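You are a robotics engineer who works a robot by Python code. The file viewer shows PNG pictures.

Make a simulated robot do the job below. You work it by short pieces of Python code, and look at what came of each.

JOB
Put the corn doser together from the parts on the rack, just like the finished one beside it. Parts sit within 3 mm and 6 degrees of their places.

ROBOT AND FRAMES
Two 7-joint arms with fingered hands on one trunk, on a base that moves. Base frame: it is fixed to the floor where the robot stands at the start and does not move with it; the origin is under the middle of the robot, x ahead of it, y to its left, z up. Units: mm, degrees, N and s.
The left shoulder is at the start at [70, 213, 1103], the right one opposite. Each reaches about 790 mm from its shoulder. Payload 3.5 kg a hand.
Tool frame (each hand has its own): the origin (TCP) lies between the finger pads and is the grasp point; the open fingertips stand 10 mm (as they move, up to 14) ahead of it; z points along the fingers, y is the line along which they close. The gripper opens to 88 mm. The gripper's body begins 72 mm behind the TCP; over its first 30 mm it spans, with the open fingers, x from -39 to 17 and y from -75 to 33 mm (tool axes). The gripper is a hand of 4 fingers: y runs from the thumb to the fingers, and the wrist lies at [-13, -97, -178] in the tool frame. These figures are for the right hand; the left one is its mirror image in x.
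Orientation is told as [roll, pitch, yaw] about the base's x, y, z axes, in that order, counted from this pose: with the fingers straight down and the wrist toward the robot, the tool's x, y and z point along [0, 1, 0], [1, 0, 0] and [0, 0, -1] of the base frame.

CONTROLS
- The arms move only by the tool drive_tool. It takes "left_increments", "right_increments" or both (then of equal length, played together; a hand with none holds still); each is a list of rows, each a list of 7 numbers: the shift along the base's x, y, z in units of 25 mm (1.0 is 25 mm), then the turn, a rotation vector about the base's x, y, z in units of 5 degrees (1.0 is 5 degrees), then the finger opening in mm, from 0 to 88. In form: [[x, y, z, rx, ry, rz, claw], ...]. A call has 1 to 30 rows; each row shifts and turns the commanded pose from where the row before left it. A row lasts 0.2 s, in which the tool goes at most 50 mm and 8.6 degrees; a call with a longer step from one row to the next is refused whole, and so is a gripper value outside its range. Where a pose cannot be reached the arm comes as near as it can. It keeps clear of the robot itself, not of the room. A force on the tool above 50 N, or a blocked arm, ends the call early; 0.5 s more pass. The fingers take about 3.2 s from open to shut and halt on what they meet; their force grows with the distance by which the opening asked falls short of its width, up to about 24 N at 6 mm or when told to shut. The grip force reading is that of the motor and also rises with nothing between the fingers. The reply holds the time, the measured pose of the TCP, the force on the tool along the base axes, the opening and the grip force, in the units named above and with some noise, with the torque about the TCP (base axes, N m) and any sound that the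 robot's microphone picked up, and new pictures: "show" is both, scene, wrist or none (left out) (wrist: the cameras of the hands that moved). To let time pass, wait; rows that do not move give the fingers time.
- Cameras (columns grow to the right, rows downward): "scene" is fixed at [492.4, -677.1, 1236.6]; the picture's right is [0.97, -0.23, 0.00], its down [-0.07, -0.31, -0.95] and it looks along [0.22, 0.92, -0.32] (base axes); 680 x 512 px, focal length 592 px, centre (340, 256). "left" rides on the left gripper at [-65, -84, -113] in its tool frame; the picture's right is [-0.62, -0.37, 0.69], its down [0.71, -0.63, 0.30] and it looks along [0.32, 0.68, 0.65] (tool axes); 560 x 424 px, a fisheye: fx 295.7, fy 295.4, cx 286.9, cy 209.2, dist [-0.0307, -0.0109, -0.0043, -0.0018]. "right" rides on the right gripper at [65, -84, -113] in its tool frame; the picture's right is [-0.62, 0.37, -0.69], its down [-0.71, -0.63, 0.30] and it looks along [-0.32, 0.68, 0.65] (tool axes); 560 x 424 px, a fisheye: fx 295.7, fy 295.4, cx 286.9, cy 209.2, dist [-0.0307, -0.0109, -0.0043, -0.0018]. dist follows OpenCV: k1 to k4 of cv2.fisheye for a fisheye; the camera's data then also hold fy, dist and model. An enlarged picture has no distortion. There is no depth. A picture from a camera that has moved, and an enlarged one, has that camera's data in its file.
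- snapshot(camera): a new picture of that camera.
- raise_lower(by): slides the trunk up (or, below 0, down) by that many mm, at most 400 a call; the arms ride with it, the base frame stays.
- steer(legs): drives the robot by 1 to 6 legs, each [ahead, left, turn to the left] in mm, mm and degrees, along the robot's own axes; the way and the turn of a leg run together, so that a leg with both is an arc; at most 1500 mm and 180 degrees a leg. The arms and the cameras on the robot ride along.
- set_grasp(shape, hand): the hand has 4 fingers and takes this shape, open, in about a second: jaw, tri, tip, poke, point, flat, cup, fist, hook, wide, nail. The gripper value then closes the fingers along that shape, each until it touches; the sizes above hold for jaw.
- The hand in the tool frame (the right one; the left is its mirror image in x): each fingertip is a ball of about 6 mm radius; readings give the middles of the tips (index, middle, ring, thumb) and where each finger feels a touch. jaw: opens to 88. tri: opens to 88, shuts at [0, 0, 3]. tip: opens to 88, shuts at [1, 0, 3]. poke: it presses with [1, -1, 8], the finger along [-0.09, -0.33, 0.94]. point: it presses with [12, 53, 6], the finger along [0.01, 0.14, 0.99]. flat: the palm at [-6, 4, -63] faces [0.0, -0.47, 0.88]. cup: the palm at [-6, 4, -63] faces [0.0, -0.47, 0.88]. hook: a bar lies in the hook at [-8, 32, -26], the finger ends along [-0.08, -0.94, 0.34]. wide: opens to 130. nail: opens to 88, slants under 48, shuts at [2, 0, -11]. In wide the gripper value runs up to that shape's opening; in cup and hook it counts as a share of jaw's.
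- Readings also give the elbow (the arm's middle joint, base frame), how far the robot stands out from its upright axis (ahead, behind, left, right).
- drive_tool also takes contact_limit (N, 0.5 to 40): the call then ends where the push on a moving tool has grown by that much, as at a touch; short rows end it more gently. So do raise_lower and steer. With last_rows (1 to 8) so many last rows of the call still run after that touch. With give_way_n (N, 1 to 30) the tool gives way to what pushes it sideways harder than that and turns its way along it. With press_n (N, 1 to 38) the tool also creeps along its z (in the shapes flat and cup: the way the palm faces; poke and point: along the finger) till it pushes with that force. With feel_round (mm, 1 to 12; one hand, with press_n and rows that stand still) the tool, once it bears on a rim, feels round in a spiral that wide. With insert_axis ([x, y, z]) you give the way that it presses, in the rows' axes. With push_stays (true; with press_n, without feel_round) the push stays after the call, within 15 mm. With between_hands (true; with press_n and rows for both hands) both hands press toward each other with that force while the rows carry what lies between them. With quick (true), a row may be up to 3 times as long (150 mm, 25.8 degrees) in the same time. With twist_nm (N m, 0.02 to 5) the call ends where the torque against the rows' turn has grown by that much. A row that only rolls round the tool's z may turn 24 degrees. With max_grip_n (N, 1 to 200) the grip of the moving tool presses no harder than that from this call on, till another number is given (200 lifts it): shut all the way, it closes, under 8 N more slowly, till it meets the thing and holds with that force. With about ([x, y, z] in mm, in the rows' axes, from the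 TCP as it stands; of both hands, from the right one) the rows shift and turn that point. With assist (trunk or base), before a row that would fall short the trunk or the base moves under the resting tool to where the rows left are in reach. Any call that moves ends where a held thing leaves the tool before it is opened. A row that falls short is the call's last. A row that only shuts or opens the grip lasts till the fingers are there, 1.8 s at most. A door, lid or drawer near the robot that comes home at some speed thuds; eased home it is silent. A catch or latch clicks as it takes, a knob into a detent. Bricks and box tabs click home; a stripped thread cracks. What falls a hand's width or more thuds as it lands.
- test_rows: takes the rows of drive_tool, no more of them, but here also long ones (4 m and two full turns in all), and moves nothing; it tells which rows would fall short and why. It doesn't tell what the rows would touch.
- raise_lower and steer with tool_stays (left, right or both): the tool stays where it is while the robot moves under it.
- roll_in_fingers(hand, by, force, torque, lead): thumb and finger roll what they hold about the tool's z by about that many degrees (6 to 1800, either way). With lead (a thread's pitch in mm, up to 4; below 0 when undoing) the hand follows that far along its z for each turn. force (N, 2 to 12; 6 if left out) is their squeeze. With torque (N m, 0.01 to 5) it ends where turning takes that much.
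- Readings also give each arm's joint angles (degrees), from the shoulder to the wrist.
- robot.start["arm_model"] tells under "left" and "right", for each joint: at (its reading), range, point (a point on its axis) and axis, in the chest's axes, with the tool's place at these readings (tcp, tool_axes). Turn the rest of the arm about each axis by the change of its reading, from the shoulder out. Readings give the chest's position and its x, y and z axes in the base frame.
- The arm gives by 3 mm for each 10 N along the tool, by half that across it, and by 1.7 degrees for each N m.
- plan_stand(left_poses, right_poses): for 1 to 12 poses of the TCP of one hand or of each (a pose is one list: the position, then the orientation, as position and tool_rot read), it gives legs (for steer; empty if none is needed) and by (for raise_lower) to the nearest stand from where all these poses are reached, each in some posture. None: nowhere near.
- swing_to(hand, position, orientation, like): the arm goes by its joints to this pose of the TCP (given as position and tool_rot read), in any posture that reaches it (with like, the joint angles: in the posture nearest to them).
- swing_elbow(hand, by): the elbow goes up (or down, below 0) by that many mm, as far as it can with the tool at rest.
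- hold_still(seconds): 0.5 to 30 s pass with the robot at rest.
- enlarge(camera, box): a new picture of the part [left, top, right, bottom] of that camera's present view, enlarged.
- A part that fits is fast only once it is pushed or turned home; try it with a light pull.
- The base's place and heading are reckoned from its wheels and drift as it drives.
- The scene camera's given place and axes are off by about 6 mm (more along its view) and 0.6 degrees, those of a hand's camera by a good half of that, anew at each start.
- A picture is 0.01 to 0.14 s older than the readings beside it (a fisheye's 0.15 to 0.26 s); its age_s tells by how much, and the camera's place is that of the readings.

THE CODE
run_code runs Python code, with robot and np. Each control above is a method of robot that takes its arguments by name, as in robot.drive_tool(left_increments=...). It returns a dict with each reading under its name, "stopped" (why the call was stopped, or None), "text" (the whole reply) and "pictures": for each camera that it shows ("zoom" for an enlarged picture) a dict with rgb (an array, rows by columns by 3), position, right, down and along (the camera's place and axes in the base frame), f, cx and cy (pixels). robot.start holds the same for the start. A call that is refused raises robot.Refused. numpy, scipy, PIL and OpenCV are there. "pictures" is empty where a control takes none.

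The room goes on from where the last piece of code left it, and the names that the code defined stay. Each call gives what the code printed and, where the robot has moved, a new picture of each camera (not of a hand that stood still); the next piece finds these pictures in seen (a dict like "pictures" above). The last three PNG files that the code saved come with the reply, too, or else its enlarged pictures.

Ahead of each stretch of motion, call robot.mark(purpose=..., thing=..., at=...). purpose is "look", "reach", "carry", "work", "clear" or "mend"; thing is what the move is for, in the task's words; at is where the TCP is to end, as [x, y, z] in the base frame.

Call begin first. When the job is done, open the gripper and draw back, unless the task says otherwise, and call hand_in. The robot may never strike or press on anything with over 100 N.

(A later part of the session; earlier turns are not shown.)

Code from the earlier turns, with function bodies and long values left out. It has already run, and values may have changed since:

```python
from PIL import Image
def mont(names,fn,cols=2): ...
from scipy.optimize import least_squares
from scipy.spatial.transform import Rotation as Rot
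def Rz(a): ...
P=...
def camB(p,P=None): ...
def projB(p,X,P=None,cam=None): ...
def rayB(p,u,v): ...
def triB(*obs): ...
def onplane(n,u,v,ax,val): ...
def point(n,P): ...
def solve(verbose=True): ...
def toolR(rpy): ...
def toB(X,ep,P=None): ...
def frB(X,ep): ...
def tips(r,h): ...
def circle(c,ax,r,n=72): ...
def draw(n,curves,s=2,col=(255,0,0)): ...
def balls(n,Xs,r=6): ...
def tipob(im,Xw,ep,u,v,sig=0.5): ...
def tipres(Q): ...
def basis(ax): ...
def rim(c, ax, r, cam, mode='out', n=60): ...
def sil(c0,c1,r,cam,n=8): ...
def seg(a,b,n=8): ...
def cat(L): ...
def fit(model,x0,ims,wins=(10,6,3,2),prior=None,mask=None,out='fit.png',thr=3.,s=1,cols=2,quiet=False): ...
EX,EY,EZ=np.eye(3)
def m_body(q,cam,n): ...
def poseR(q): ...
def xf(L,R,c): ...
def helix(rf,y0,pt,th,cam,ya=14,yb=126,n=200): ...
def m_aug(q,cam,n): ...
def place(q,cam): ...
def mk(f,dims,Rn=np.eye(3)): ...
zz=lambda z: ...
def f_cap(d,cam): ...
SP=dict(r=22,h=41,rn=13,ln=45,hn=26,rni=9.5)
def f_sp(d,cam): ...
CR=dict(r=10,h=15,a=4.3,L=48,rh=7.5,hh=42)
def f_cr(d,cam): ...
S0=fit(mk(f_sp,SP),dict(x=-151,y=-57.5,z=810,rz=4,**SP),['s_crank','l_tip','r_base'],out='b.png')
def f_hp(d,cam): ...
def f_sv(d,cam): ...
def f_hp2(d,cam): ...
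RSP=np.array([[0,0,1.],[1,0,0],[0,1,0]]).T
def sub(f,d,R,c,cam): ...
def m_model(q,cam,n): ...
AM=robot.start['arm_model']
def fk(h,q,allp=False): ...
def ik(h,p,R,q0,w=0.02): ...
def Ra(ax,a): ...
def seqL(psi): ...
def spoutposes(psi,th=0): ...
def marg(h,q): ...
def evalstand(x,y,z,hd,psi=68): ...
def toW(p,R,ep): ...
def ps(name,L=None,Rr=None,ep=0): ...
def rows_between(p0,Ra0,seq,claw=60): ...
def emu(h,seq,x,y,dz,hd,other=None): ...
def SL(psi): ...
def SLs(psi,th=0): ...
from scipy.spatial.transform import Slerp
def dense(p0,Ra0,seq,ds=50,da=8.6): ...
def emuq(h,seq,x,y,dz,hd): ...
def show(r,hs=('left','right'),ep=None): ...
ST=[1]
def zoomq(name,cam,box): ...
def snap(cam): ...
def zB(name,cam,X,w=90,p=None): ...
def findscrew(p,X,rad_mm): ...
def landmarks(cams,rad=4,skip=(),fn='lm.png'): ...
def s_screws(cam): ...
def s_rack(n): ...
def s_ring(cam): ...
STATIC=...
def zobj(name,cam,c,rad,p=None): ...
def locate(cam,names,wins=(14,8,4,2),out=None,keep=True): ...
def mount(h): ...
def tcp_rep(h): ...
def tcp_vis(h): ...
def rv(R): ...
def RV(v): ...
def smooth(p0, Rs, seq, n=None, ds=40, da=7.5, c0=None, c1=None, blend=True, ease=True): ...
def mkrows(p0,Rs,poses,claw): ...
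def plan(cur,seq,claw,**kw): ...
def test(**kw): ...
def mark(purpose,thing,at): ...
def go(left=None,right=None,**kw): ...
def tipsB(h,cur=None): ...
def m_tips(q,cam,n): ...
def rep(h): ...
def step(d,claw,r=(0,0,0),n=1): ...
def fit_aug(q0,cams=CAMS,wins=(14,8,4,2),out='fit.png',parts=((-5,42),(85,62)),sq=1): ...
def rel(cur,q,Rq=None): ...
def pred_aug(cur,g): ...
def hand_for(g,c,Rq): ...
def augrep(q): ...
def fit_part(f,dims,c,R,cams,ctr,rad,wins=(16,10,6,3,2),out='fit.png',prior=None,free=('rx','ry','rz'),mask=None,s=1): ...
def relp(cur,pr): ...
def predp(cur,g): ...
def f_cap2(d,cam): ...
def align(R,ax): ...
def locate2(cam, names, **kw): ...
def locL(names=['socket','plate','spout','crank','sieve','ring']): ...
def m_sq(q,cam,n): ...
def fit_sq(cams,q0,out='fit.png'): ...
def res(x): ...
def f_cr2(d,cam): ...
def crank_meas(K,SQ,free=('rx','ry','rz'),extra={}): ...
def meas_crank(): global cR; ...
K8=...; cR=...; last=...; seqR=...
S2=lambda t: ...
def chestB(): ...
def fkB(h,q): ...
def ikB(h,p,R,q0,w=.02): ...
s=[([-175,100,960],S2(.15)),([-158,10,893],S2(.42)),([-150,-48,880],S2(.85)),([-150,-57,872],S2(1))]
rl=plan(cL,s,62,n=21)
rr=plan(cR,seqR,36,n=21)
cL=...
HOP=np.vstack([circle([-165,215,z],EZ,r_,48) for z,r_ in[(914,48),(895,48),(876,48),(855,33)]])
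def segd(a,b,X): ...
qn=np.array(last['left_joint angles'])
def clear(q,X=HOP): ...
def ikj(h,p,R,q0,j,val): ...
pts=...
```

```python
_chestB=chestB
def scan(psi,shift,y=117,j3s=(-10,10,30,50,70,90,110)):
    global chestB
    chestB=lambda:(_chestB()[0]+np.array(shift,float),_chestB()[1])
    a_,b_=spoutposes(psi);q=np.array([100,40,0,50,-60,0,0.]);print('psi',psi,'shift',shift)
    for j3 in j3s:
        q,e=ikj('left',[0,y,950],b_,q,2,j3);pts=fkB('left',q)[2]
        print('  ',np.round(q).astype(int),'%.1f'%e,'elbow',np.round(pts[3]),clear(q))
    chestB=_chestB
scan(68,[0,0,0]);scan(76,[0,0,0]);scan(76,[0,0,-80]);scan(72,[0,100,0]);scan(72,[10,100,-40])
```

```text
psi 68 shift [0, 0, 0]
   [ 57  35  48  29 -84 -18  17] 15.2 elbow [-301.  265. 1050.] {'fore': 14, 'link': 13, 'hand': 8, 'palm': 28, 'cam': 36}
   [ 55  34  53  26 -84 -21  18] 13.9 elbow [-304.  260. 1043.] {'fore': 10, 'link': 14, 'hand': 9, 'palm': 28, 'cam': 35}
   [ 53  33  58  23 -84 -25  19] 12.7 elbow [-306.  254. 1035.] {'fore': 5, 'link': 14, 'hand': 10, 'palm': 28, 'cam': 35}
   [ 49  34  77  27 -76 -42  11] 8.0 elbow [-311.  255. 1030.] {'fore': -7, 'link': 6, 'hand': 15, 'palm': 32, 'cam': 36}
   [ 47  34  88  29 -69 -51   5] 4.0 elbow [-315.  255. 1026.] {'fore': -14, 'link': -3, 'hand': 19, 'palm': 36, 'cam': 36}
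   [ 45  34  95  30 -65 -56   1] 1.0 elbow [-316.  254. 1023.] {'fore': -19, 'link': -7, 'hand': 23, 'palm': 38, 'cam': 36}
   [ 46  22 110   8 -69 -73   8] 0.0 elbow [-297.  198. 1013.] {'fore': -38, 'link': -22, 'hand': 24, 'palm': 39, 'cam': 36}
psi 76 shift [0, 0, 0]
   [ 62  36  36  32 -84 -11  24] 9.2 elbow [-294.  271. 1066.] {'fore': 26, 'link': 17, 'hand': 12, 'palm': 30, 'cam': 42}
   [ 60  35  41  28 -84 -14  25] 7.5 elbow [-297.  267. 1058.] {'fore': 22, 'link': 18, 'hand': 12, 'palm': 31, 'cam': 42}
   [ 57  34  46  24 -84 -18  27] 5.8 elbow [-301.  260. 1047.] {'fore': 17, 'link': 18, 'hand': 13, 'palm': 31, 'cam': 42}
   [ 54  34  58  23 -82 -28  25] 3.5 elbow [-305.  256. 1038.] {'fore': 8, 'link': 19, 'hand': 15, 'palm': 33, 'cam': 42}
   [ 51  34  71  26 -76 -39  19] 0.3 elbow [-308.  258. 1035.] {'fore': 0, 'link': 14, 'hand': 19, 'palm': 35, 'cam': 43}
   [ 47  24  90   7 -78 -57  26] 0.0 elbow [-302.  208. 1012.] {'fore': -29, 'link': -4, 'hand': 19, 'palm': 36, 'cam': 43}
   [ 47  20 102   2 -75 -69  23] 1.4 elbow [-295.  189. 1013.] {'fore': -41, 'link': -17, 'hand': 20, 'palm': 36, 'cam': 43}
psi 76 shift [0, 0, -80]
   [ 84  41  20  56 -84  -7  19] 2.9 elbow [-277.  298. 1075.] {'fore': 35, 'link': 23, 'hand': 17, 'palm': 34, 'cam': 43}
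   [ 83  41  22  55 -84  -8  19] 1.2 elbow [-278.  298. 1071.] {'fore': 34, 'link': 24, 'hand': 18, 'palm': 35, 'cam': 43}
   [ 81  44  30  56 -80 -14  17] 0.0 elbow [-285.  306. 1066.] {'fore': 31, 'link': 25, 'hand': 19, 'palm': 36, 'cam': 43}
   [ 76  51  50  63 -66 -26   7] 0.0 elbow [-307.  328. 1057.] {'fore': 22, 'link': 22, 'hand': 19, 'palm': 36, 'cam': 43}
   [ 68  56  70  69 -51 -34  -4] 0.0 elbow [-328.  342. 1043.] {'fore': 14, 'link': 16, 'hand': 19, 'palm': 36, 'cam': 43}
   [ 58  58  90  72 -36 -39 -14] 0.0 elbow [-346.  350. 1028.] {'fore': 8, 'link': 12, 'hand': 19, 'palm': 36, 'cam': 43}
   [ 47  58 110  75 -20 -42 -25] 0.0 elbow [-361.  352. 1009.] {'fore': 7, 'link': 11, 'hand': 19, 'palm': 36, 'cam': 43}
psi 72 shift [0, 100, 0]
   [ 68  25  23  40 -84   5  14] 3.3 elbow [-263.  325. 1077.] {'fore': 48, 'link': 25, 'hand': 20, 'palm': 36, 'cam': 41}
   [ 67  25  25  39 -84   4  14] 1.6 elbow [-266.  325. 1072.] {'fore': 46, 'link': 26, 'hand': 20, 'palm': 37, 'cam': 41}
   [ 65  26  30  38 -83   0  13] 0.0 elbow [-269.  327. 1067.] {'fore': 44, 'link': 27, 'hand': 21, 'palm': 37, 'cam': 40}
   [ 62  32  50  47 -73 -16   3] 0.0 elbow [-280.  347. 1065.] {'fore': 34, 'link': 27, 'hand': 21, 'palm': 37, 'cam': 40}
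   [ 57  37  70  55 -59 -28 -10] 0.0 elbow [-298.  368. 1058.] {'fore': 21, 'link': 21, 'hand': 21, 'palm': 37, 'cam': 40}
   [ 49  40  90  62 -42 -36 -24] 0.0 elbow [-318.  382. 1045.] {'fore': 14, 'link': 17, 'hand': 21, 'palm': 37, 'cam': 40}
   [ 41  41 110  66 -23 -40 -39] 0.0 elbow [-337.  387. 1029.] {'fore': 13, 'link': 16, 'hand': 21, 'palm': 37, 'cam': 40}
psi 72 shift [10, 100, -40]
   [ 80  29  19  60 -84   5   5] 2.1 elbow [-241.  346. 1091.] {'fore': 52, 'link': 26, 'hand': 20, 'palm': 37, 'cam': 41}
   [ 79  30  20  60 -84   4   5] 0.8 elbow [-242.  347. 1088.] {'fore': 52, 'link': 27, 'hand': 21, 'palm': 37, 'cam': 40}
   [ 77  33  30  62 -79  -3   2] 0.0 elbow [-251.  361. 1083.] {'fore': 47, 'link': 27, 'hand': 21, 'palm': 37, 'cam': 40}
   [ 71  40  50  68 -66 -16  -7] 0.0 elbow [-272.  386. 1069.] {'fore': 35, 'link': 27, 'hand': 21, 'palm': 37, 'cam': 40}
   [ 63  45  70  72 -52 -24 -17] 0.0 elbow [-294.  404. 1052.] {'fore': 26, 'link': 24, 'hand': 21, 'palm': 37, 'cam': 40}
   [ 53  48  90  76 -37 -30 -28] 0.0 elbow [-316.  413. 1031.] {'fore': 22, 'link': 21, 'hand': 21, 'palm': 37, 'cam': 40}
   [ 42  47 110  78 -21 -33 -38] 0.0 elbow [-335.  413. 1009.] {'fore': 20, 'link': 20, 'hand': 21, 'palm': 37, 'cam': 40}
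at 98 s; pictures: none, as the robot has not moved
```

```python
a,b=spoutposes(72)
rl=plan(cL,[([-150.1,-57.5,843],a)],55,n=6)+step([0,0,0],0,n=2)
if test(left=rl+step([0,10,55],0,n=2)):
    r=go(left=rl,max_grip_n=18)
    locate2('left',['sieve','plate','hopper','mcap','crankon']);cL=rep('left')
    Sg=fit_part(f_sp,SP,[S0['x'],S0['y'],810],Ra('z',S0['rz']),['scene','left'],[-8,0,22],48)
```

```text
test {'left': 10} ok
t 101.0 stopped: None
  left B [-149.34  -55.76  841.6 ] rot [ 0.25 -0.49 75.86] F [ 0.34 -0.3   0.4 ] M [-0.01 -0.01 -0.02] w 36.5 g 17.8 q [ 99 -24  41  76  79 -17  81]
    tips [[-7.8, 26.0, 3.1], [6.6, 24.2, 2.8], [20.6, -5.6, -51.5], [-0.5, -26.3, 2.7]]
  extra {'left_mean force': [-0.17, -0.14, 0.34], 'left_touch': [[-8.6, 21.5, 3.2], [6.8, 21.6, 3.0], None, [-1.1, -23.2, 3.2]], 'right_mean force': [0.3, -0.07, 0.07], "left joints allow a turn about the tool's z of": [300.0, -10.0]}
  chest [359.7, -112.5, 1204.2] base [355.5, -109.0, 11.9]
x=-0.98(0.29) y=-0.88(0.09) z=-1.29(0.16) a=0.03(0.03) b=-0.09(0.04) c=0.03(0.05) med 0.22
left40 station corr (cam axes) [-0.56 -2.22 -1.8  -0.15 -0.19  0.16] in B [ 1.86 -0.1   2.24] [0.06 0.27 0.06]
left rep [-152.62  -55.67  840.03] [ 0.14 -0.5  75.82] vis [-151.37  -55.69  842.58] [ 0.37 -0.31 75.88]
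x=-148.82(0.06) y=-56.17(0.10) z=810.20(0.07) rx=0.37(0.26) ry=0.05(0.10) rz=0.24(0.13) med 0.26
   axis [ 0.05 -0.37 57.3 ] x-axis [57.15  4.21 -0.02]
at 101 s; pictures: scene, left, fit.png
```

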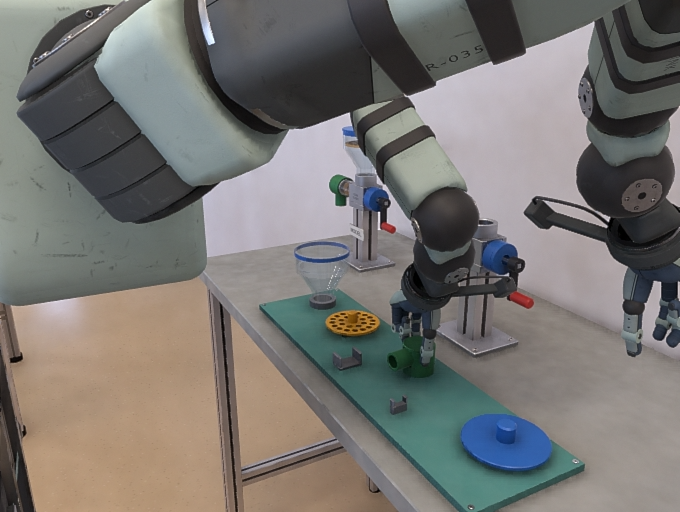

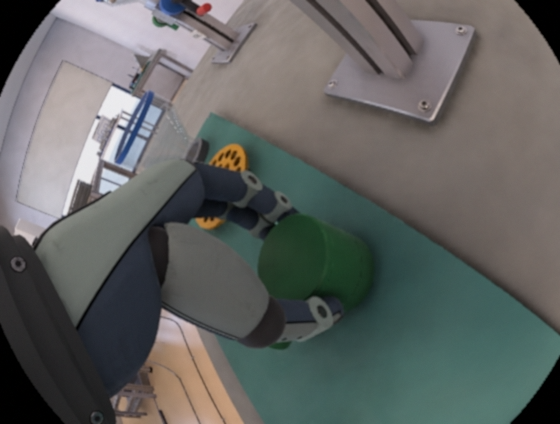

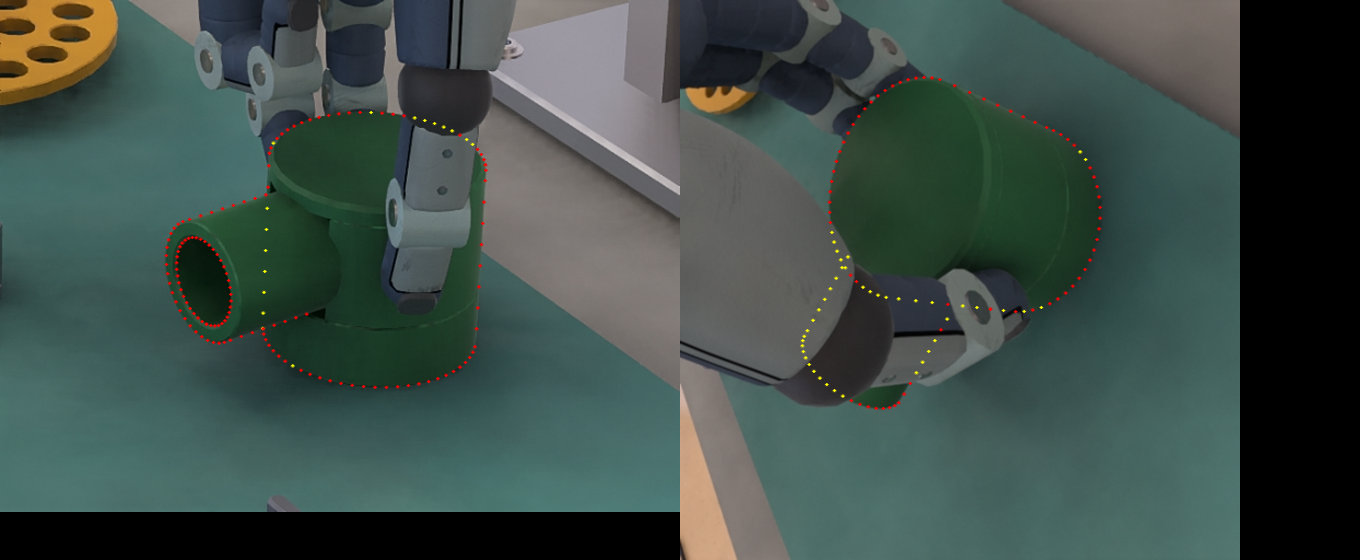

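```python
G=relp(cL,Sg)
mark('carry','green spout',[0,118,950])
rl=plan(cL,[(cL[0]+[0,0,25],cL[1]),(cL[0]+[2,8,68],Ra('z',-5)@cL[1])],0,n=6)
if test(left=rl):
    r=go(left=rl)
    d=Rz(2.9)[:2,:2]@[0,125]
    r=robot.steer(legs=[[float(d[0]),float(d[1]),0]],tool_stays='right');last=r;ST[0]+=1;show(r)
    EP=2;P['B2']=P['B1'].copy()
    new=landmarks(['left','right'],rad=10)
```

```text
test {'left': 6} ok
t 102.7 stopped: None
  left B [-148.29  -48.28  908.1 ] rot [-0.05 -0.3  70.96] F [1.55 0.   0.1 ] M [ 0.01 -0.01 -0.01] w 36.6 g 18.3 q [115 -21  43  91  74 -22  82]
    tips [[-7.8, 26.0, 3.1], [6.6, 24.2, 2.8], [21.8, -3.1, -55.3], [-0.5, -26.3, 2.7]]
  extra {'left_touch': [[-7.8, 22.6, 3.2], [6.5, 21.7, 2.8], None, [-1.0, -23.1, 2.8]], "left joints allow a turn about the tool's z of": [270.0, -10.0]}
  chest [360.7, -112.1, 1202.8] base [355.5, -109.0, 11.9]
t 106.8 stopped: None
  left B [-146.83   77.12  908.7 ] rot [ 0.01 -0.38 70.86] F [ 0.38 -0.51 -1.1 ] M [ 0.01 -0.    0.01] w 36.1 g 18.3 q [110 -17  50  88  83 -16  79]
    tips [[-7.2, 25.6, 4.2], [8.0, 24.9, 3.3], [21.8, -3.1, -55.3], [-0.7, -26.9, 2.8]]
  right B [ -78.03 -340.31  966.5 ] rot [ 0.2  -0.3   0.26] F [ 0.09 -0.85  0.2 ] M [0.01 0.01 0.01] w 36.4 g 0.0 q [130  62  35 104  36   9 -56]
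    tips [[6.8, 24.3, 3.3], [-6.5, 23.7, 2.3], [-21.2, -5.4, -46.6], [-1.8, -25.3, 1.9]]
  extra {'left_touch': [[-7.5, 23.2, 2.7], [7.1, 21.9, 3.3], None, [0.7, -23.8, 2.2]]}
  chest [329.2, 9.5, 1203.5] base [323.6, 9.6, 12.0]
left FL score 83 [0.12 1.57] | left BL score 114 [0.17 1.34] | left rFL score 2 [5.53 4.9 ] | left rFR score 0 [ 9.27 -0.18] | left rBL score 66 [1.05 2.2 ] | left rBR score 0 [-5.21  3.8 ] | right FR score 109 [-0.89  0.33] | right BL score 32 [4.73 6.41] | right BR score 126 [-1.42  0.3 ] | right rBR score 50 [-0.91  1.55] |
at 107 s; pictures: scene, left, lm.png
```

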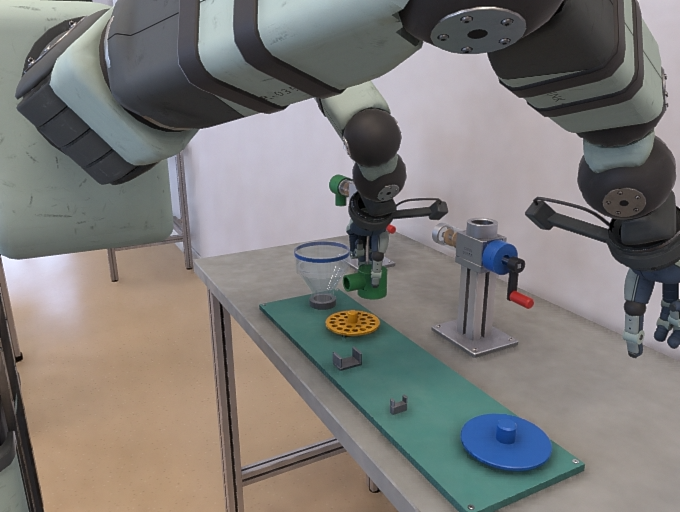

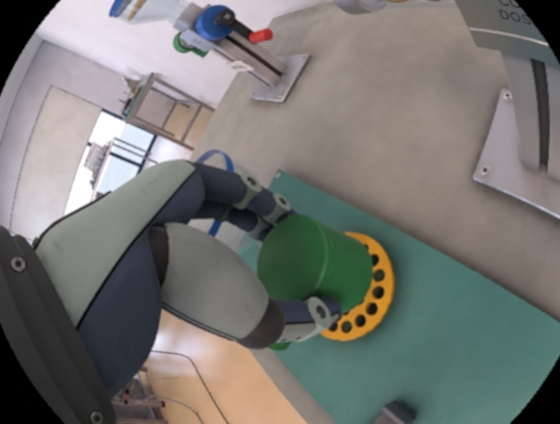

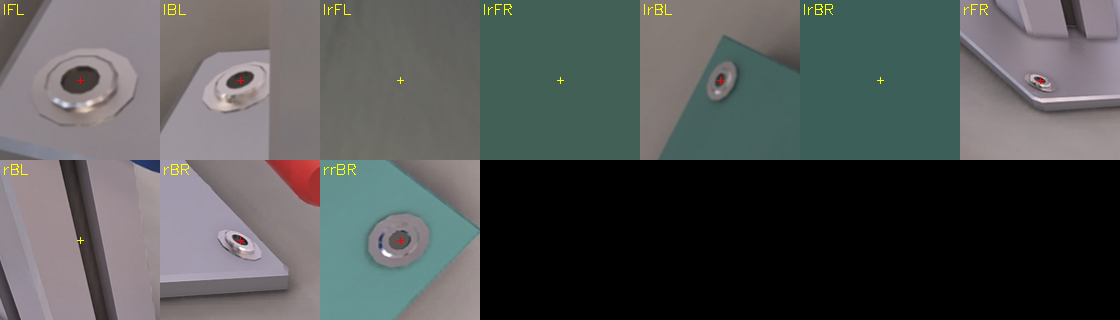

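```python
locate2('left',['sFL','rBL','mcap','sieve','hopper','tube']);cL=rep('left')
H1=hand_for(G,[0.1,110,950.5],RSP);print(H1[0])
sl=Slerp([0,1],Rot.from_matrix([cL[1],H1[1]]));S=lambda t:sl(t).as_matrix()
seq=[([-120,95,950],S(.15)),([-70,140,995],S(.5)),([-15,168,1000],S(.88)),(H1[0]+[0,18,28],S(1)),(H1[0]+[0,8,4],S(1)),H1]
poses=smooth(*cL,seq,ds=28,da=7)
BOD=np.vstack([circle([0,y,950],EY,18,16) for y in range(30,101,10)]+[circle([0,0,z],EZ,36,16) for z in(926,950,974,994)])
MOD=np.vstack([np.linspace([29,288,902],[29,330,902],6),np.linspace([29,315,902],[29,315,950],6)]+[circle([29,343,950],EY,24,16),circle([29,398,1088],EZ,50,24),circle([29,398,1050],EZ,48,24),circle([29,398,950],EZ,38,16),circle([29,398,880],EZ,36,16)])
q=np.array(last['left_joint angles'])
for k,(p,R) in enumerate(poses):
    q,e=ikB('left',p,R,q,w=.05);c,Rs=predp((p,R),G)
    sp=min(segd(c+Rs@zz(15),c+Rs@zz(30),BOD)-28,segd(c+Rs@zz(26),c+Rs@[-40,0,26],BOD)-15)
    print(k,np.round(p),np.round(q).astype(int),'%.1f'%e,'hop',min(clear(q).values()),'mod',min(clear(q,MOD).values())-8,'body',min(clear(q,BOD).values()),'sp',round(sp))
rl=mkrows(*cL,poses,0);test(left=rl+step([0,-28,0],0))
```

```text
x=1.41(0.15) y=0.94(0.09) z=1.53(0.13) a=0.25(0.03) b=0.23(0.03) c=-0.20(0.02) med 0.41
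left42 station corr (cam axes) [ 0.37 -0.16 -1.41 -0.27  0.05 -0.12] in B [ 0.43 -1.21  0.71] [-0.16  0.04  0.26]
left rep [-147.89   78.09  909.57] [ 0.12 -0.37 70.8 ] vis [-147.95   76.43  910.03] [ 0.   -0.24 71.05]
[  0.97 142.38 947.98]
0 [-145.   78.  914.] [114 -18  47  92  77 -17  81] 0.0 hop 70 mod 240 body 69 sp 99
1 [-138.   83.  924.] [118 -15  47  98  73 -14  83] 0.0 hop 71 mod 235 body 77 sp 93
2 [-128.   90.  939.] [121 -10  47 105  69  -7  85] 0.0 hop 73 mod 227 body 92 sp 80
3 [-118.   96.  951.] [124  -6  46 111  66   0  85] 0.0 hop 77 mod 219 body 93 sp 68
4 [-111.  103.  958.] [126  -2  45 117  62   8  85] 0.0 hop 76 mod 210 body 92 sp 59
5 [-103.  110.  965.] [127   3  43 121  58  17  83] 0.0 hop 77 mod 201 body 91 sp 51
6 [-95. 117. 972.] [128   9  41 124  54  25  78] 0.0 hop 78 mod 191 body 92 sp 44
7 [-88. 124. 979.] [128  15  38 127  48  34  70] 0.0 hop 80 mod 180 body 93 sp 38
8 [-80. 131. 986.] [128  23  35 128  38  40  57] 0.1 hop 83 mod 169 body 95 sp 34
9 [-72. 138. 993.] [127  33  32 128  23  44  38] 0.1 hop 86 mod 158 body 98 sp 33
10 [-65. 143. 995.] [124  41  28 127   5  44  18] 0.1 hop 85 mod 146 body 97 sp 31
11 [-57. 147. 996.] [120  47  26 125 -11  39   1] 0.1 hop 84 mod 134 body 96 sp 28
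12 [-49. 151. 997.] [116  50  25 121 -23  32  -9] 0.0 hop 83 mod 122 body 95 sp 26
13 [-41. 155. 998.] [111  52  25 116 -32  24 -15] 0.0 hop 80 mod 110 body 95 sp 26
14 [-34. 159. 998.] [106  52  26 110 -40  16 -17] 0.0 hop 71 mod 99 body 96 sp 27
15 [-26. 162. 999.] [100  51  28 102 -47   9 -17] 0.0 hop 65 mod 87 body 97 sp 29
16 [ -18.  166. 1000.] [ 94  49  31  94 -54   1 -14] 0.0 hop 62 mod 74 body 98 sp 31
17 [-11. 166. 994.] [ 85  46  36  83 -61  -5 -11] 0.0 hop 55 mod 54 body 94 sp 28
18 [ -4. 163. 983.] [ 74  42  44  68 -67 -13  -6] 0.1 hop 50 mod 39 body 88 sp 20
19 [  1. 157. 967.] [ 64  37  54  54 -69 -20  -1] 0.1 hop 47 mod 33 body 82 sp 11
20 [  1. 149. 951.] [ 60  35  59  50 -69 -23  -2] 0.0 hop 41 mod 32 body 75 sp 7
21 [  1. 142. 948.] [ 59  34  61  50 -67 -23  -4] 0.0 hop 37 mod 33 body 68 sp 3
test {'left': 23} ok
at 107 s; pictures: scene, 1115_zoom.png, 1116_zoom.png, 1117_zoom.png
```

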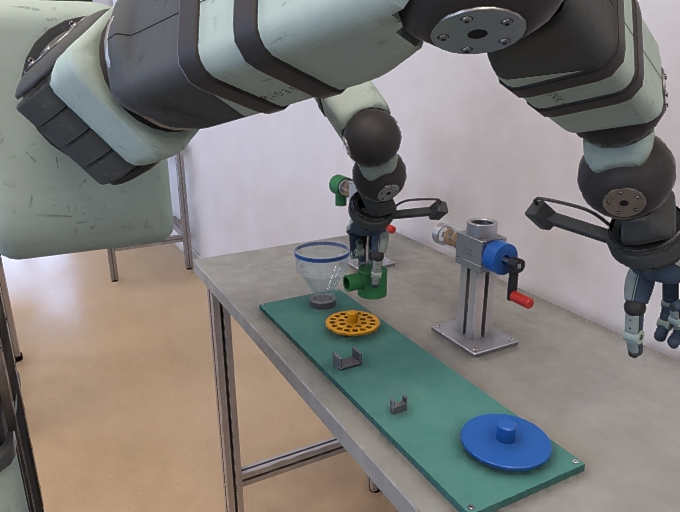

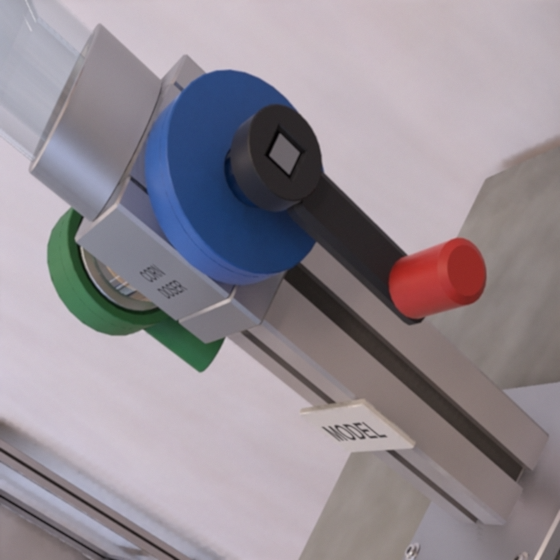

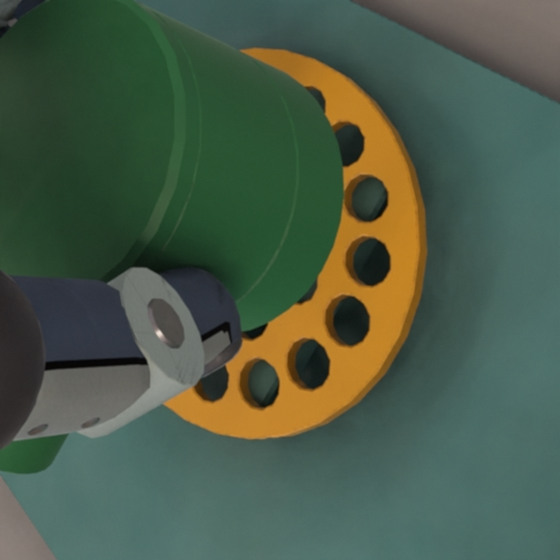

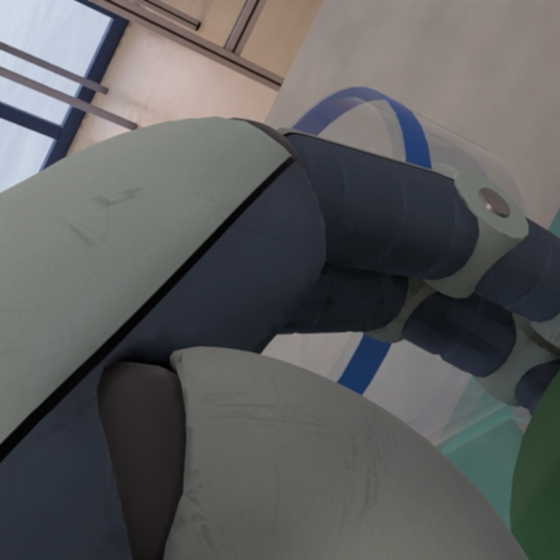

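```python
r=go(left=plan(cL,seq[:3],0,ds=28,da=7))
q=np.array(last['left_joint angles']);poses=smooth(*seq[2],seq[3:],ds=20,da=6);mn=99
for p,R in poses+[(H1[0]-[0,26,0],H1[1])]:
    q,e=ikB('left',p,R,q,w=.05);mn=min(mn,min(clear(q).values()));print(np.round(q).astype(int),'%.1f'%e,clear(q))
rl=mkrows(*seq[2],poses,0)
if mn>12 and test(left=rl+step([0,-28,0],0)):
    r=go(left=rl)
    locate2('left',['plate','tube','sock2','lid','sieve','rBR','crankon'],out='a.png');cL=rep('left')
    pr=predp(cL,G);print(pr[0],clear(last['left_joint angles']))
    S1=fit_part(f_sp,SP,*pr,['scene','left'],[-8,0,22],48,wins=(24,16,10,6,3,2))
```

```text
t 111.0 stopped: None
  left B [-14.43 169.6  999.6 ] rot [-80.29 -13.16  -2.34] F [ 0.07 -0.12 -0.4 ] M [ 0.01 -0.    0.05] w 35.9 g 18.0 q [ 90  50  35  91 -55  -2 -15]
    tips [[-6.1, 26.5, 3.0], [8.0, 24.9, 3.3], [21.8, -3.1, -55.3], [-0.1, -26.5, 2.7]]
  extra {'left_touch': [[-6.4, 22.6, 3.7], [6.8, 21.8, 3.2], None, [-1.2, -22.7, 3.1]], "left joints allow a turn about the tool's z of": [50.0, -170.0]}
  chest [328.5, 12.8, 1204.5] base [323.6, 9.5, 12.0]
[ 88  49  36  88 -56  -3 -14] 0.0 {'fore': 103, 'link': 74, 'hand': 59, 'palm': 65, 'cam': 80}
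[ 83  47  39  83 -59  -6 -12] 0.0 {'fore': 94, 'link': 68, 'hand': 55, 'palm': 61, 'cam': 76}
[ 77  44  44  74 -63 -11  -9] 0.0 {'fore': 84, 'link': 63, 'hand': 51, 'palm': 58, 'cam': 73}
[ 69  41  51  64 -66 -17  -5] 0.1 {'fore': 76, 'link': 62, 'hand': 51, 'palm': 58, 'cam': 71}
[ 64  38  57  56 -67 -21  -3] 0.1 {'fore': 69, 'link': 60, 'hand': 48, 'palm': 55, 'cam': 64}
[ 61  36  60  53 -67 -23  -4] 0.0 {'fore': 62, 'link': 54, 'hand': 43, 'palm': 50, 'cam': 54}
[ 59  35  63  52 -66 -24  -5] 0.0 {'fore': 54, 'link': 49, 'hand': 39, 'palm': 47, 'cam': 48}
[ 58  35  64  52 -64 -25  -6] 0.0 {'fore': 50, 'link': 46, 'hand': 37, 'palm': 45, 'cam': 46}
[ 59  33  64  55 -62 -22 -10] 0.0 {'fore': 27, 'link': 24, 'hand': 22, 'palm': 38, 'cam': 39}
test {'left': 9} ok
t 113.7 stopped: None
  left B [  1.56 143.64 946.6 ] rot [-89.54 -14.37 -14.22] F [ 0.55  0.89 -1.1 ] M [0.01 0.02 0.03] w 36.0 g 17.3 q [ 61  32  53  47 -72 -18   1]
    tips [[-7.2, 26.3, 3.3], [7.7, 24.6, 4.0], [21.8, -3.1, -55.3], [1.5, -26.2, 2.4]]
  extra {'left_touch': [[-5.7, 22.4, 2.3], [5.5, 22.2, 3.0], None, [-0.3, -23.4, 2.1]], "left joints allow a turn about the tool's z of": [0.0, -140.0]}
  chest [328.7, 12.6, 1204.5] base [323.6, 9.5, 12.0]
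x=0.90(0.14) y=0.88(0.13) z=1.10(0.15) a=-0.30(0.03) b=0.25(0.03) c=-0.45(0.02) med 0.24
left44 station corr (cam axes) [ 0.92  1.41 -1.41 -0.05 -0.37  0.22] in B [-2.09 -0.17 -0.67] [0.33 0.01 0.28]
left rep [  2.19 142.72 947.98] [-89.62 -14.53 -14.25] vis [  0.62 143.24 946.68] [-89.25 -14.69 -14.05]
[ -0.07 110.86 949.24] {'fore': 59, 'link': 48, 'hand': 37, 'palm': 45, 'cam': 46}
x=0.37(0.11) y=110.38(0.06) z=948.11(0.05) rx=0.49(0.12) ry=0.17(0.17) rz=0.30(0.37) med 0.30
   axis [-0.61 57.3   0.41] x-axis [ 0.19 -0.41 57.3 ]
at 114 s; pictures: scene, left, a.png, fit.png
```

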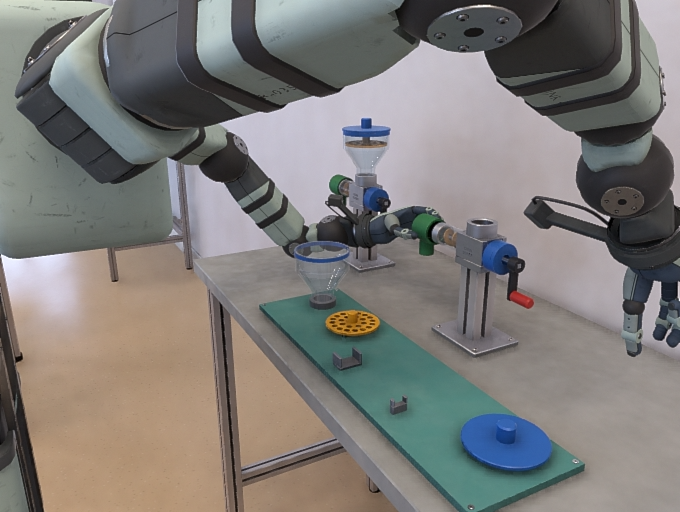

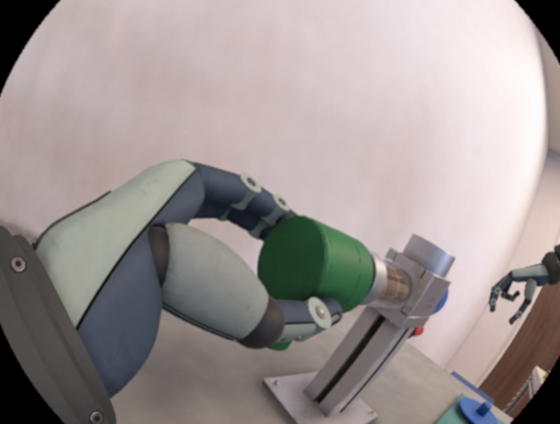

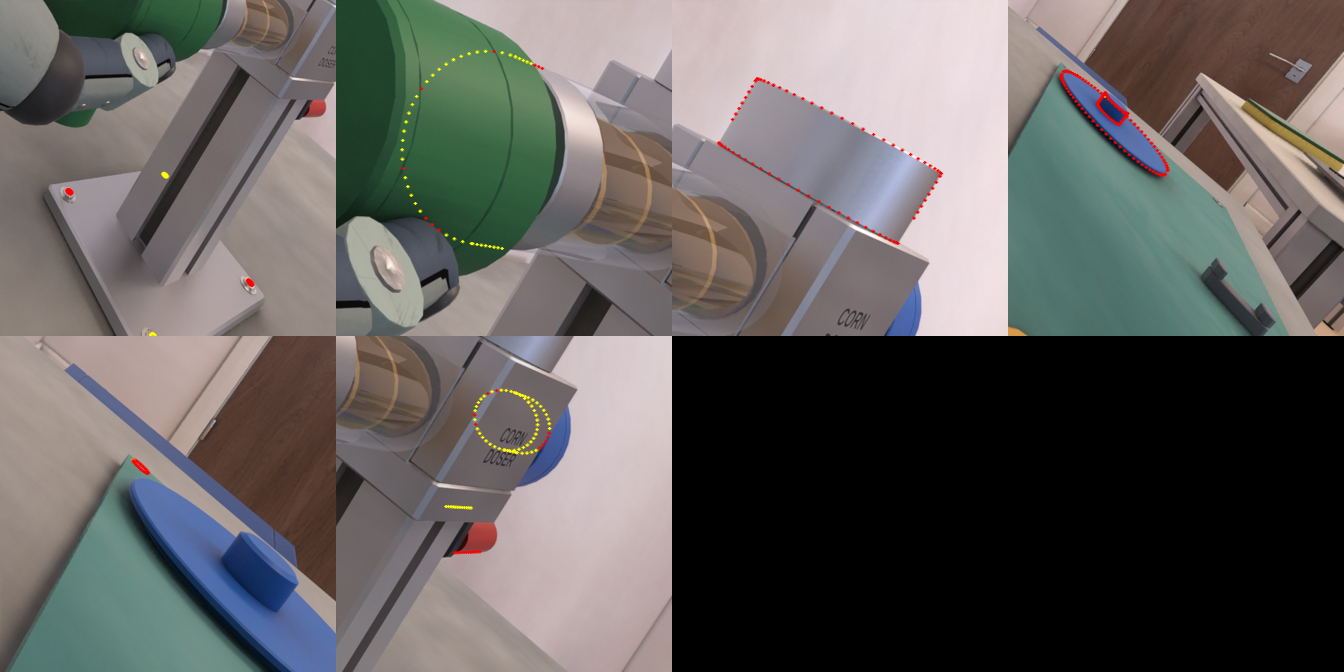

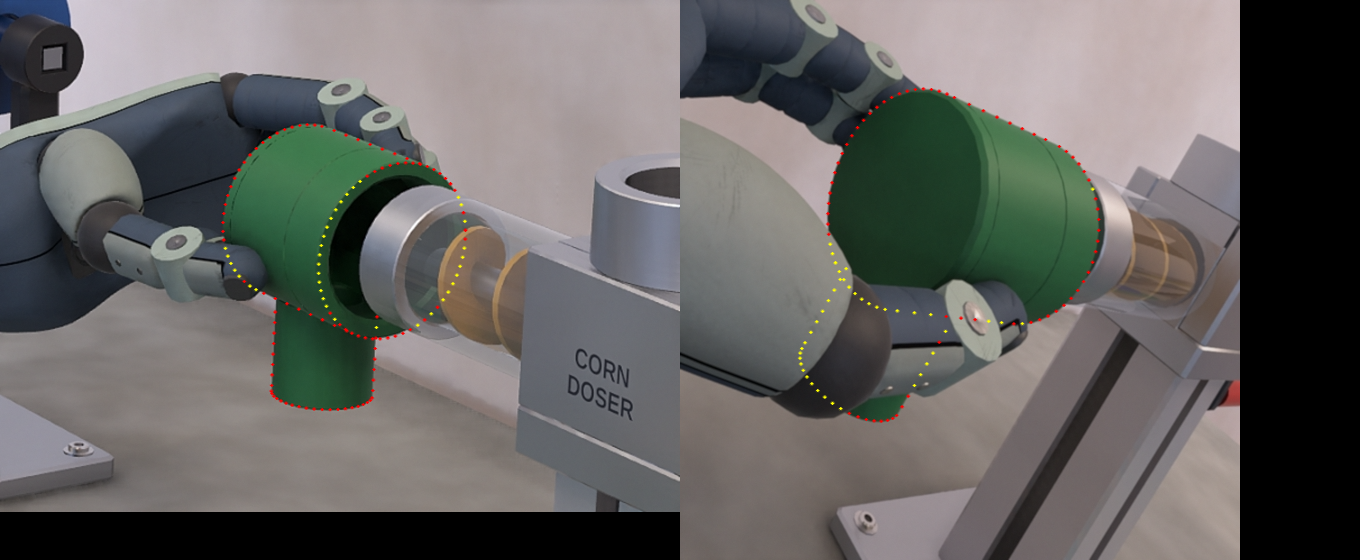

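```python
G=relp(cL,S1)
H1=hand_for(G,[0.1,102.7,949.6],RSP)
r=go(left=plan(cL,[H1],0,n=3,ease=False),contact_limit=3)
LS_=['plate','sock2','lid','rBR']
def meas_sp():
    global cL
    locate2('left',LS_);cL=rep('left');print(clear(last['left_joint angles']))
    return fit_part(f_sp,SP,*predp(cL,G),['scene','left'],[-8,0,22],48,wins=(24,16,10,6,3,2))
S2_=meas_sp()
```

```text
t 114.6 stopped: None
  left B [  2.17 135.41 949.3 ] rot [-89.77 -14.36 -14.88] F [-0.6   0.47  0.  ] M [0.01 0.01 0.  ] w 36.3 g 17.7 q [ 61  31  53  47 -72 -18   1]
    tips [[-7.2, 26.3, 3.3], [7.7, 24.6, 4.0], [21.8, -3.1, -55.3], [0.0, -26.0, 2.3]]
  extra {'left_touch': [[-6.1, 23.2, 3.2], [6.1, 22.6, 2.8], None, [-0.4, -23.5, 3.1]], "left joints allow a turn about the tool's z of": [0.0, -140.0]}
  chest [328.7, 12.5, 1204.5] base [323.6, 9.5, 12.0]
x=-0.50(0.29) y=-1.84(0.25) z=-0.17(0.29) a=0.24(0.05) b=0.40(0.08) c=0.33(0.06) med 0.44
left45 station corr (cam axes) [-0.53  0.51 -2.25  0.2   0.13  0.33] in B [-1.57  1.69 -0.52] [ 0.09 -0.39 -0.05]
left rep [  2.49 134.51 947.7 ] [-89.8  -14.41 -14.84] vis [  1.05 136.18 947.65] [-89.68 -14.66 -15.2 ]
{'fore': 53, 'link': 44, 'hand': 34, 'palm': 44, 'cam': 45}
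x=2.79(0.09) y=102.42(0.09) z=949.01(0.08) rx=2.42(0.18) ry=-2.88(0.23) rz=11.77(0.32) med 0.61
   axis [-11.55  56.08   2.16] x-axis [-3.1  -2.84 57.15]
at 115 s; pictures: scene, left, fit.png
```

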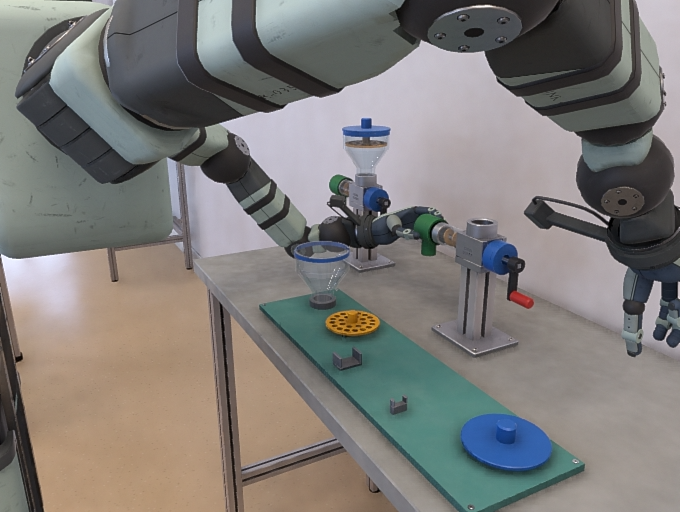

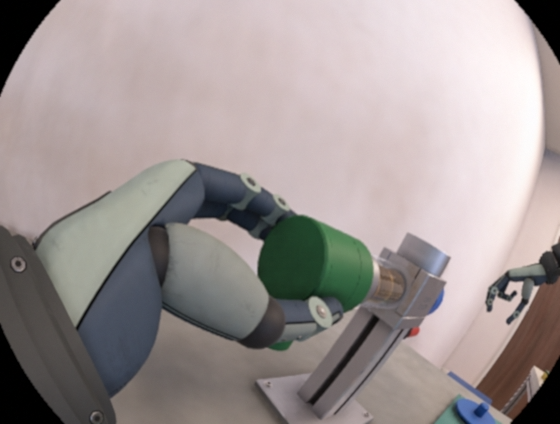

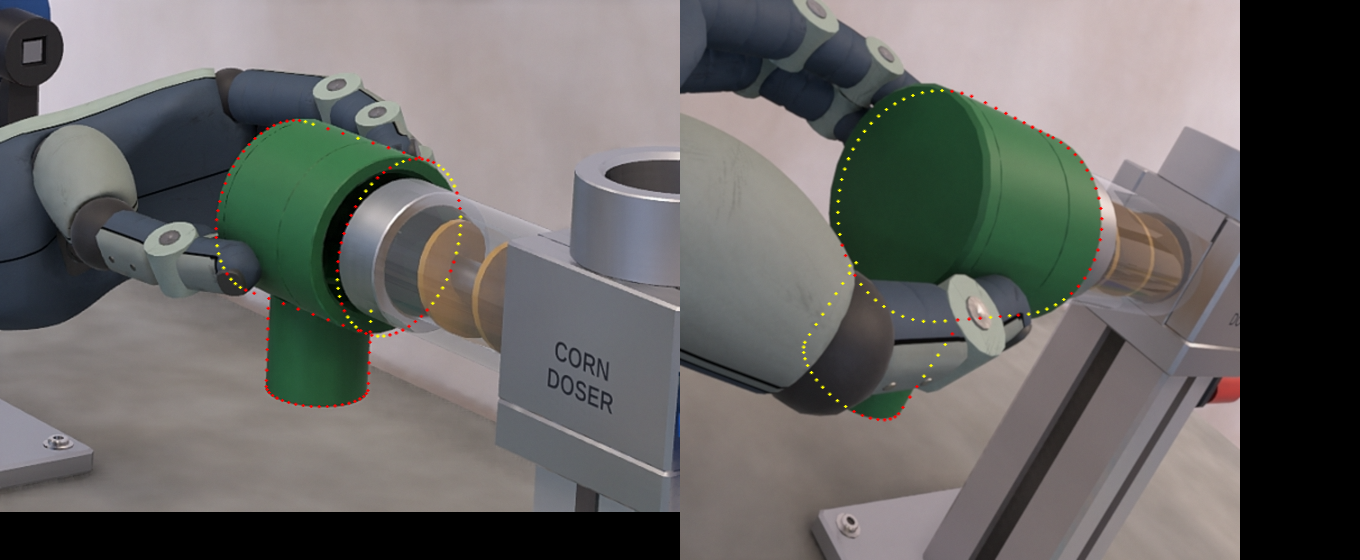

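```python
STATIC['sBL']=(lambda cam:s_screws(cam)[2:3],point('BL',P),10)
STATIC['glass']=(lambda cam:[sil([0.1,80,949.9],[0.1,34,949.9],17.0,cam,12)],[0,58,950],36)
P['s_left%d'%ST[0]]=P['s_left44'].copy()
LS_=['sBL','sFR','sock2','lid','rBR','rFR']
locate('left',LS_,wins=(24,14,8,4,2),out='a.png');cL=rep('left');pr=predp(cL,G);print(pr[0])
x=fit_part(f_sp,SP,*pr,['scene'],[-8,0,22],48,wins=(8,5,3,2),free=(),out=None)
S2_=fit_part(f_sp,SP,*pr,['scene','left'],[-8,0,22],48,wins=(8,5,3,2),prior=dict(rx=.3,ry=.3,rz=.3))
```

```text
x=0.80(0.12) y=-1.36(0.16) z=-1.60(0.17) a=0.06(0.03) b=-0.04(0.03) c=0.04(0.02) med 0.19
left45 station corr (cam axes) [ 1.19 -0.12 -3.03 -0.06 -0.33  0.16] in B [-2.89  1.2   0.93] [0.27 0.04 0.25]
left rep [  2.49 134.51 947.7 ] [-89.8  -14.41 -14.84] vis [  0.04 136.29 948.03] [-89.5  -14.52 -14.64]
[ -0.52 103.44 949.57]
x=-1.51(0.82) y=102.15(1.10) z=950.16(0.40) med 0.48
   axis [-0.09 57.3   0.22] x-axis [-0.07 -0.22 57.3 ]
x=-0.60(0.05) y=103.36(0.05) z=949.75(0.05) rx=-0.19(0.10) ry=0.68(0.16) rz=-0.53(0.18) med 0.26
   axis [ 0.44 57.3   0.03] x-axis [ 0.61 -0.03 57.3 ]
at 115 s; pictures: a.png, fit.png
```

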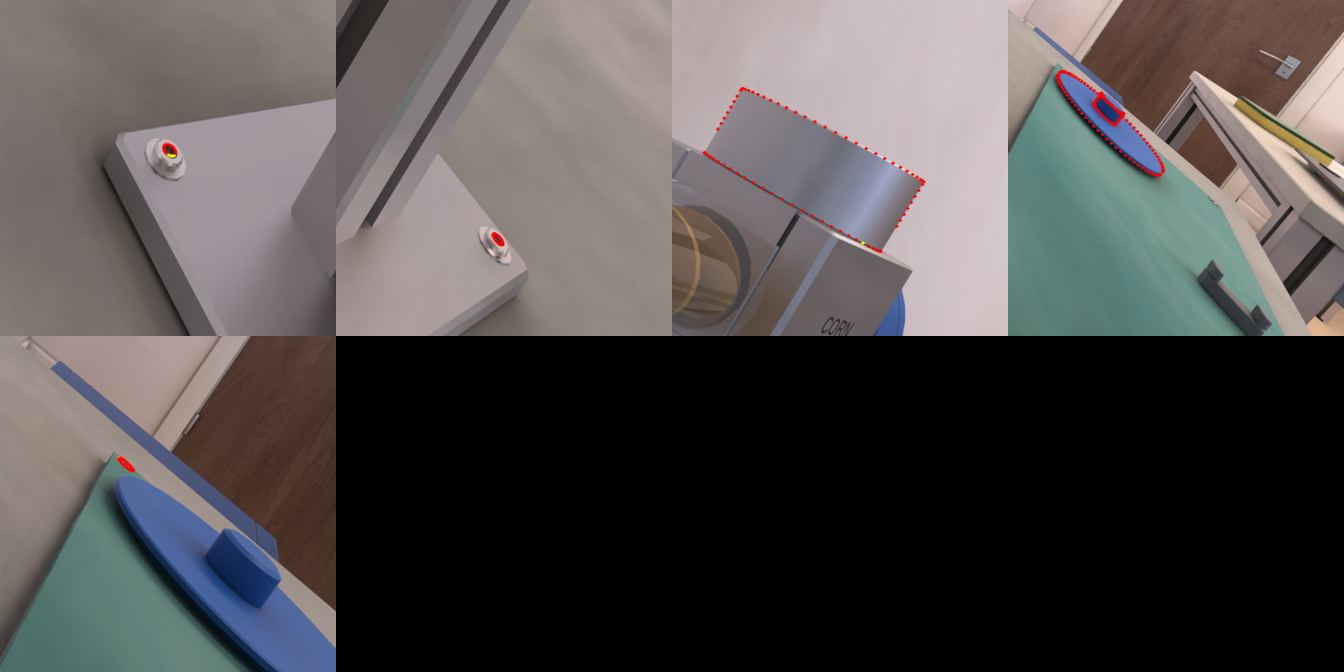

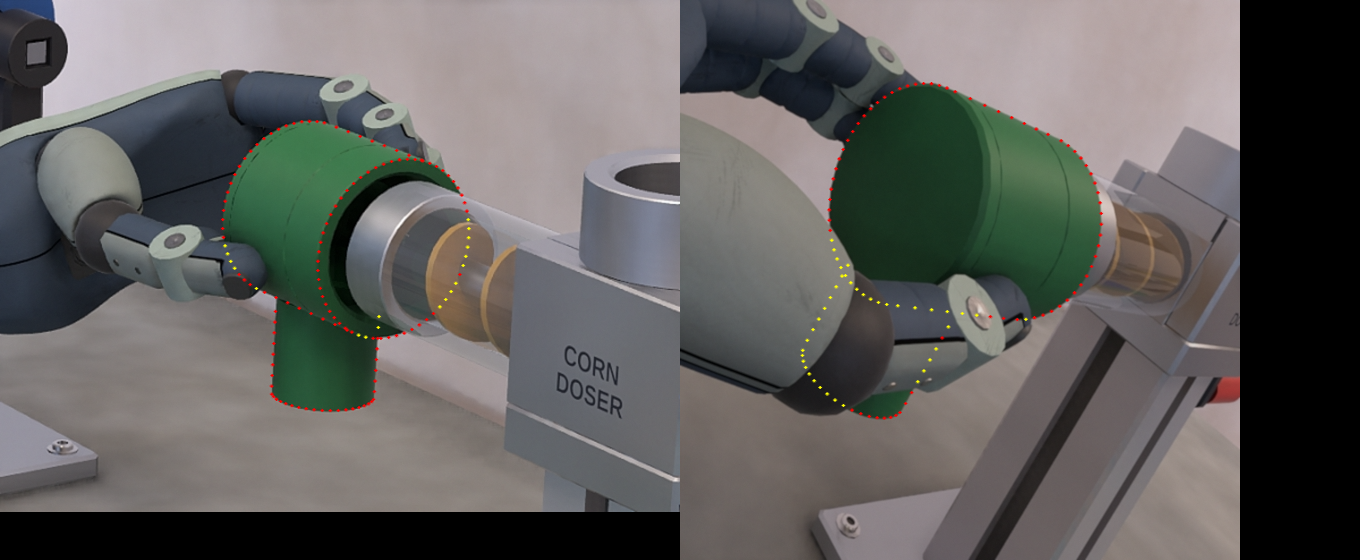

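```python
G=relp(cL,S2_)
mark('work','green spout',[0,118,948])
r=go(left=step([.6,-1.5,0.1],0,r=(0,-.4,0),n=2)+step([0,-20,0],0,n=10),contact_limit=9)
def meas_sp(pr=None):
    global cL
    locate2('left',LS_);cL=rep('left');print(clear(last['left_joint angles']))
    return fit_part(f_sp,SP,*(pr or predp(cL,G)),['scene','left'],[-8,0,22],48,wins=(8,5,3,2),prior=dict(rx=.5,ry=.5,rz=.5))
S3=meas_sp()
```

```text
t 117.4 stopped: None
  left B [  2.49 118.26 948.7 ] rot [-89.9  -14.8  -15.07] F [-2.03  5.61 -1.7 ] M [-0.01 -0.01  0.03] w 36.3 g 17.9 q [ 62  29  52  48 -72 -16  -1]
    tips [[-6.1, 25.3, 2.7], [7.5, 24.2, 2.9], [21.8, -3.1, -55.3], [-0.1, -27.4, 2.0]]
  extra {'left_touch': [[-6.1, 21.6, 2.5], [5.6, 20.4, 2.5], None, [-1.4, -23.3, 1.9]], "left joints allow a turn about the tool's z of": [0.0, -140.0], 'heard': 'snap'}
  chest [326.8, 13.4, 1204.1] base [323.6, 9.6, 12.0]
x=-1.37(0.11) y=1.74(0.16) z=-0.10(0.16) a=-0.02(0.03) b=-0.03(0.03) c=0.00(0.02) med 0.19
left46 station corr (cam axes) [ 1.67 -0.15 -0.87 -0.1  -0.35  0.15] in B [-1.52 -0.53  0.99] [0.3  0.08 0.25]
left rep [  2.83 117.93 948.65] [-89.9 -14.9 -15.1] vis [  1.72 117.99 948.97] [-89.58 -14.98 -14.87]
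{'fore': 37, 'link': 29, 'hand': 23, 'palm': 38, 'cam': 39}
x=0.20(0.07) y=86.04(0.07) z=949.95(0.06) rx=0.38(0.13) ry=-0.23(0.18) rz=0.64(0.19) med 0.49
   axis [-0.33 57.3   0.27] x-axis [-0.06 -0.27 57.3 ]
at 117 s; pictures: scene, left, fit.png
```

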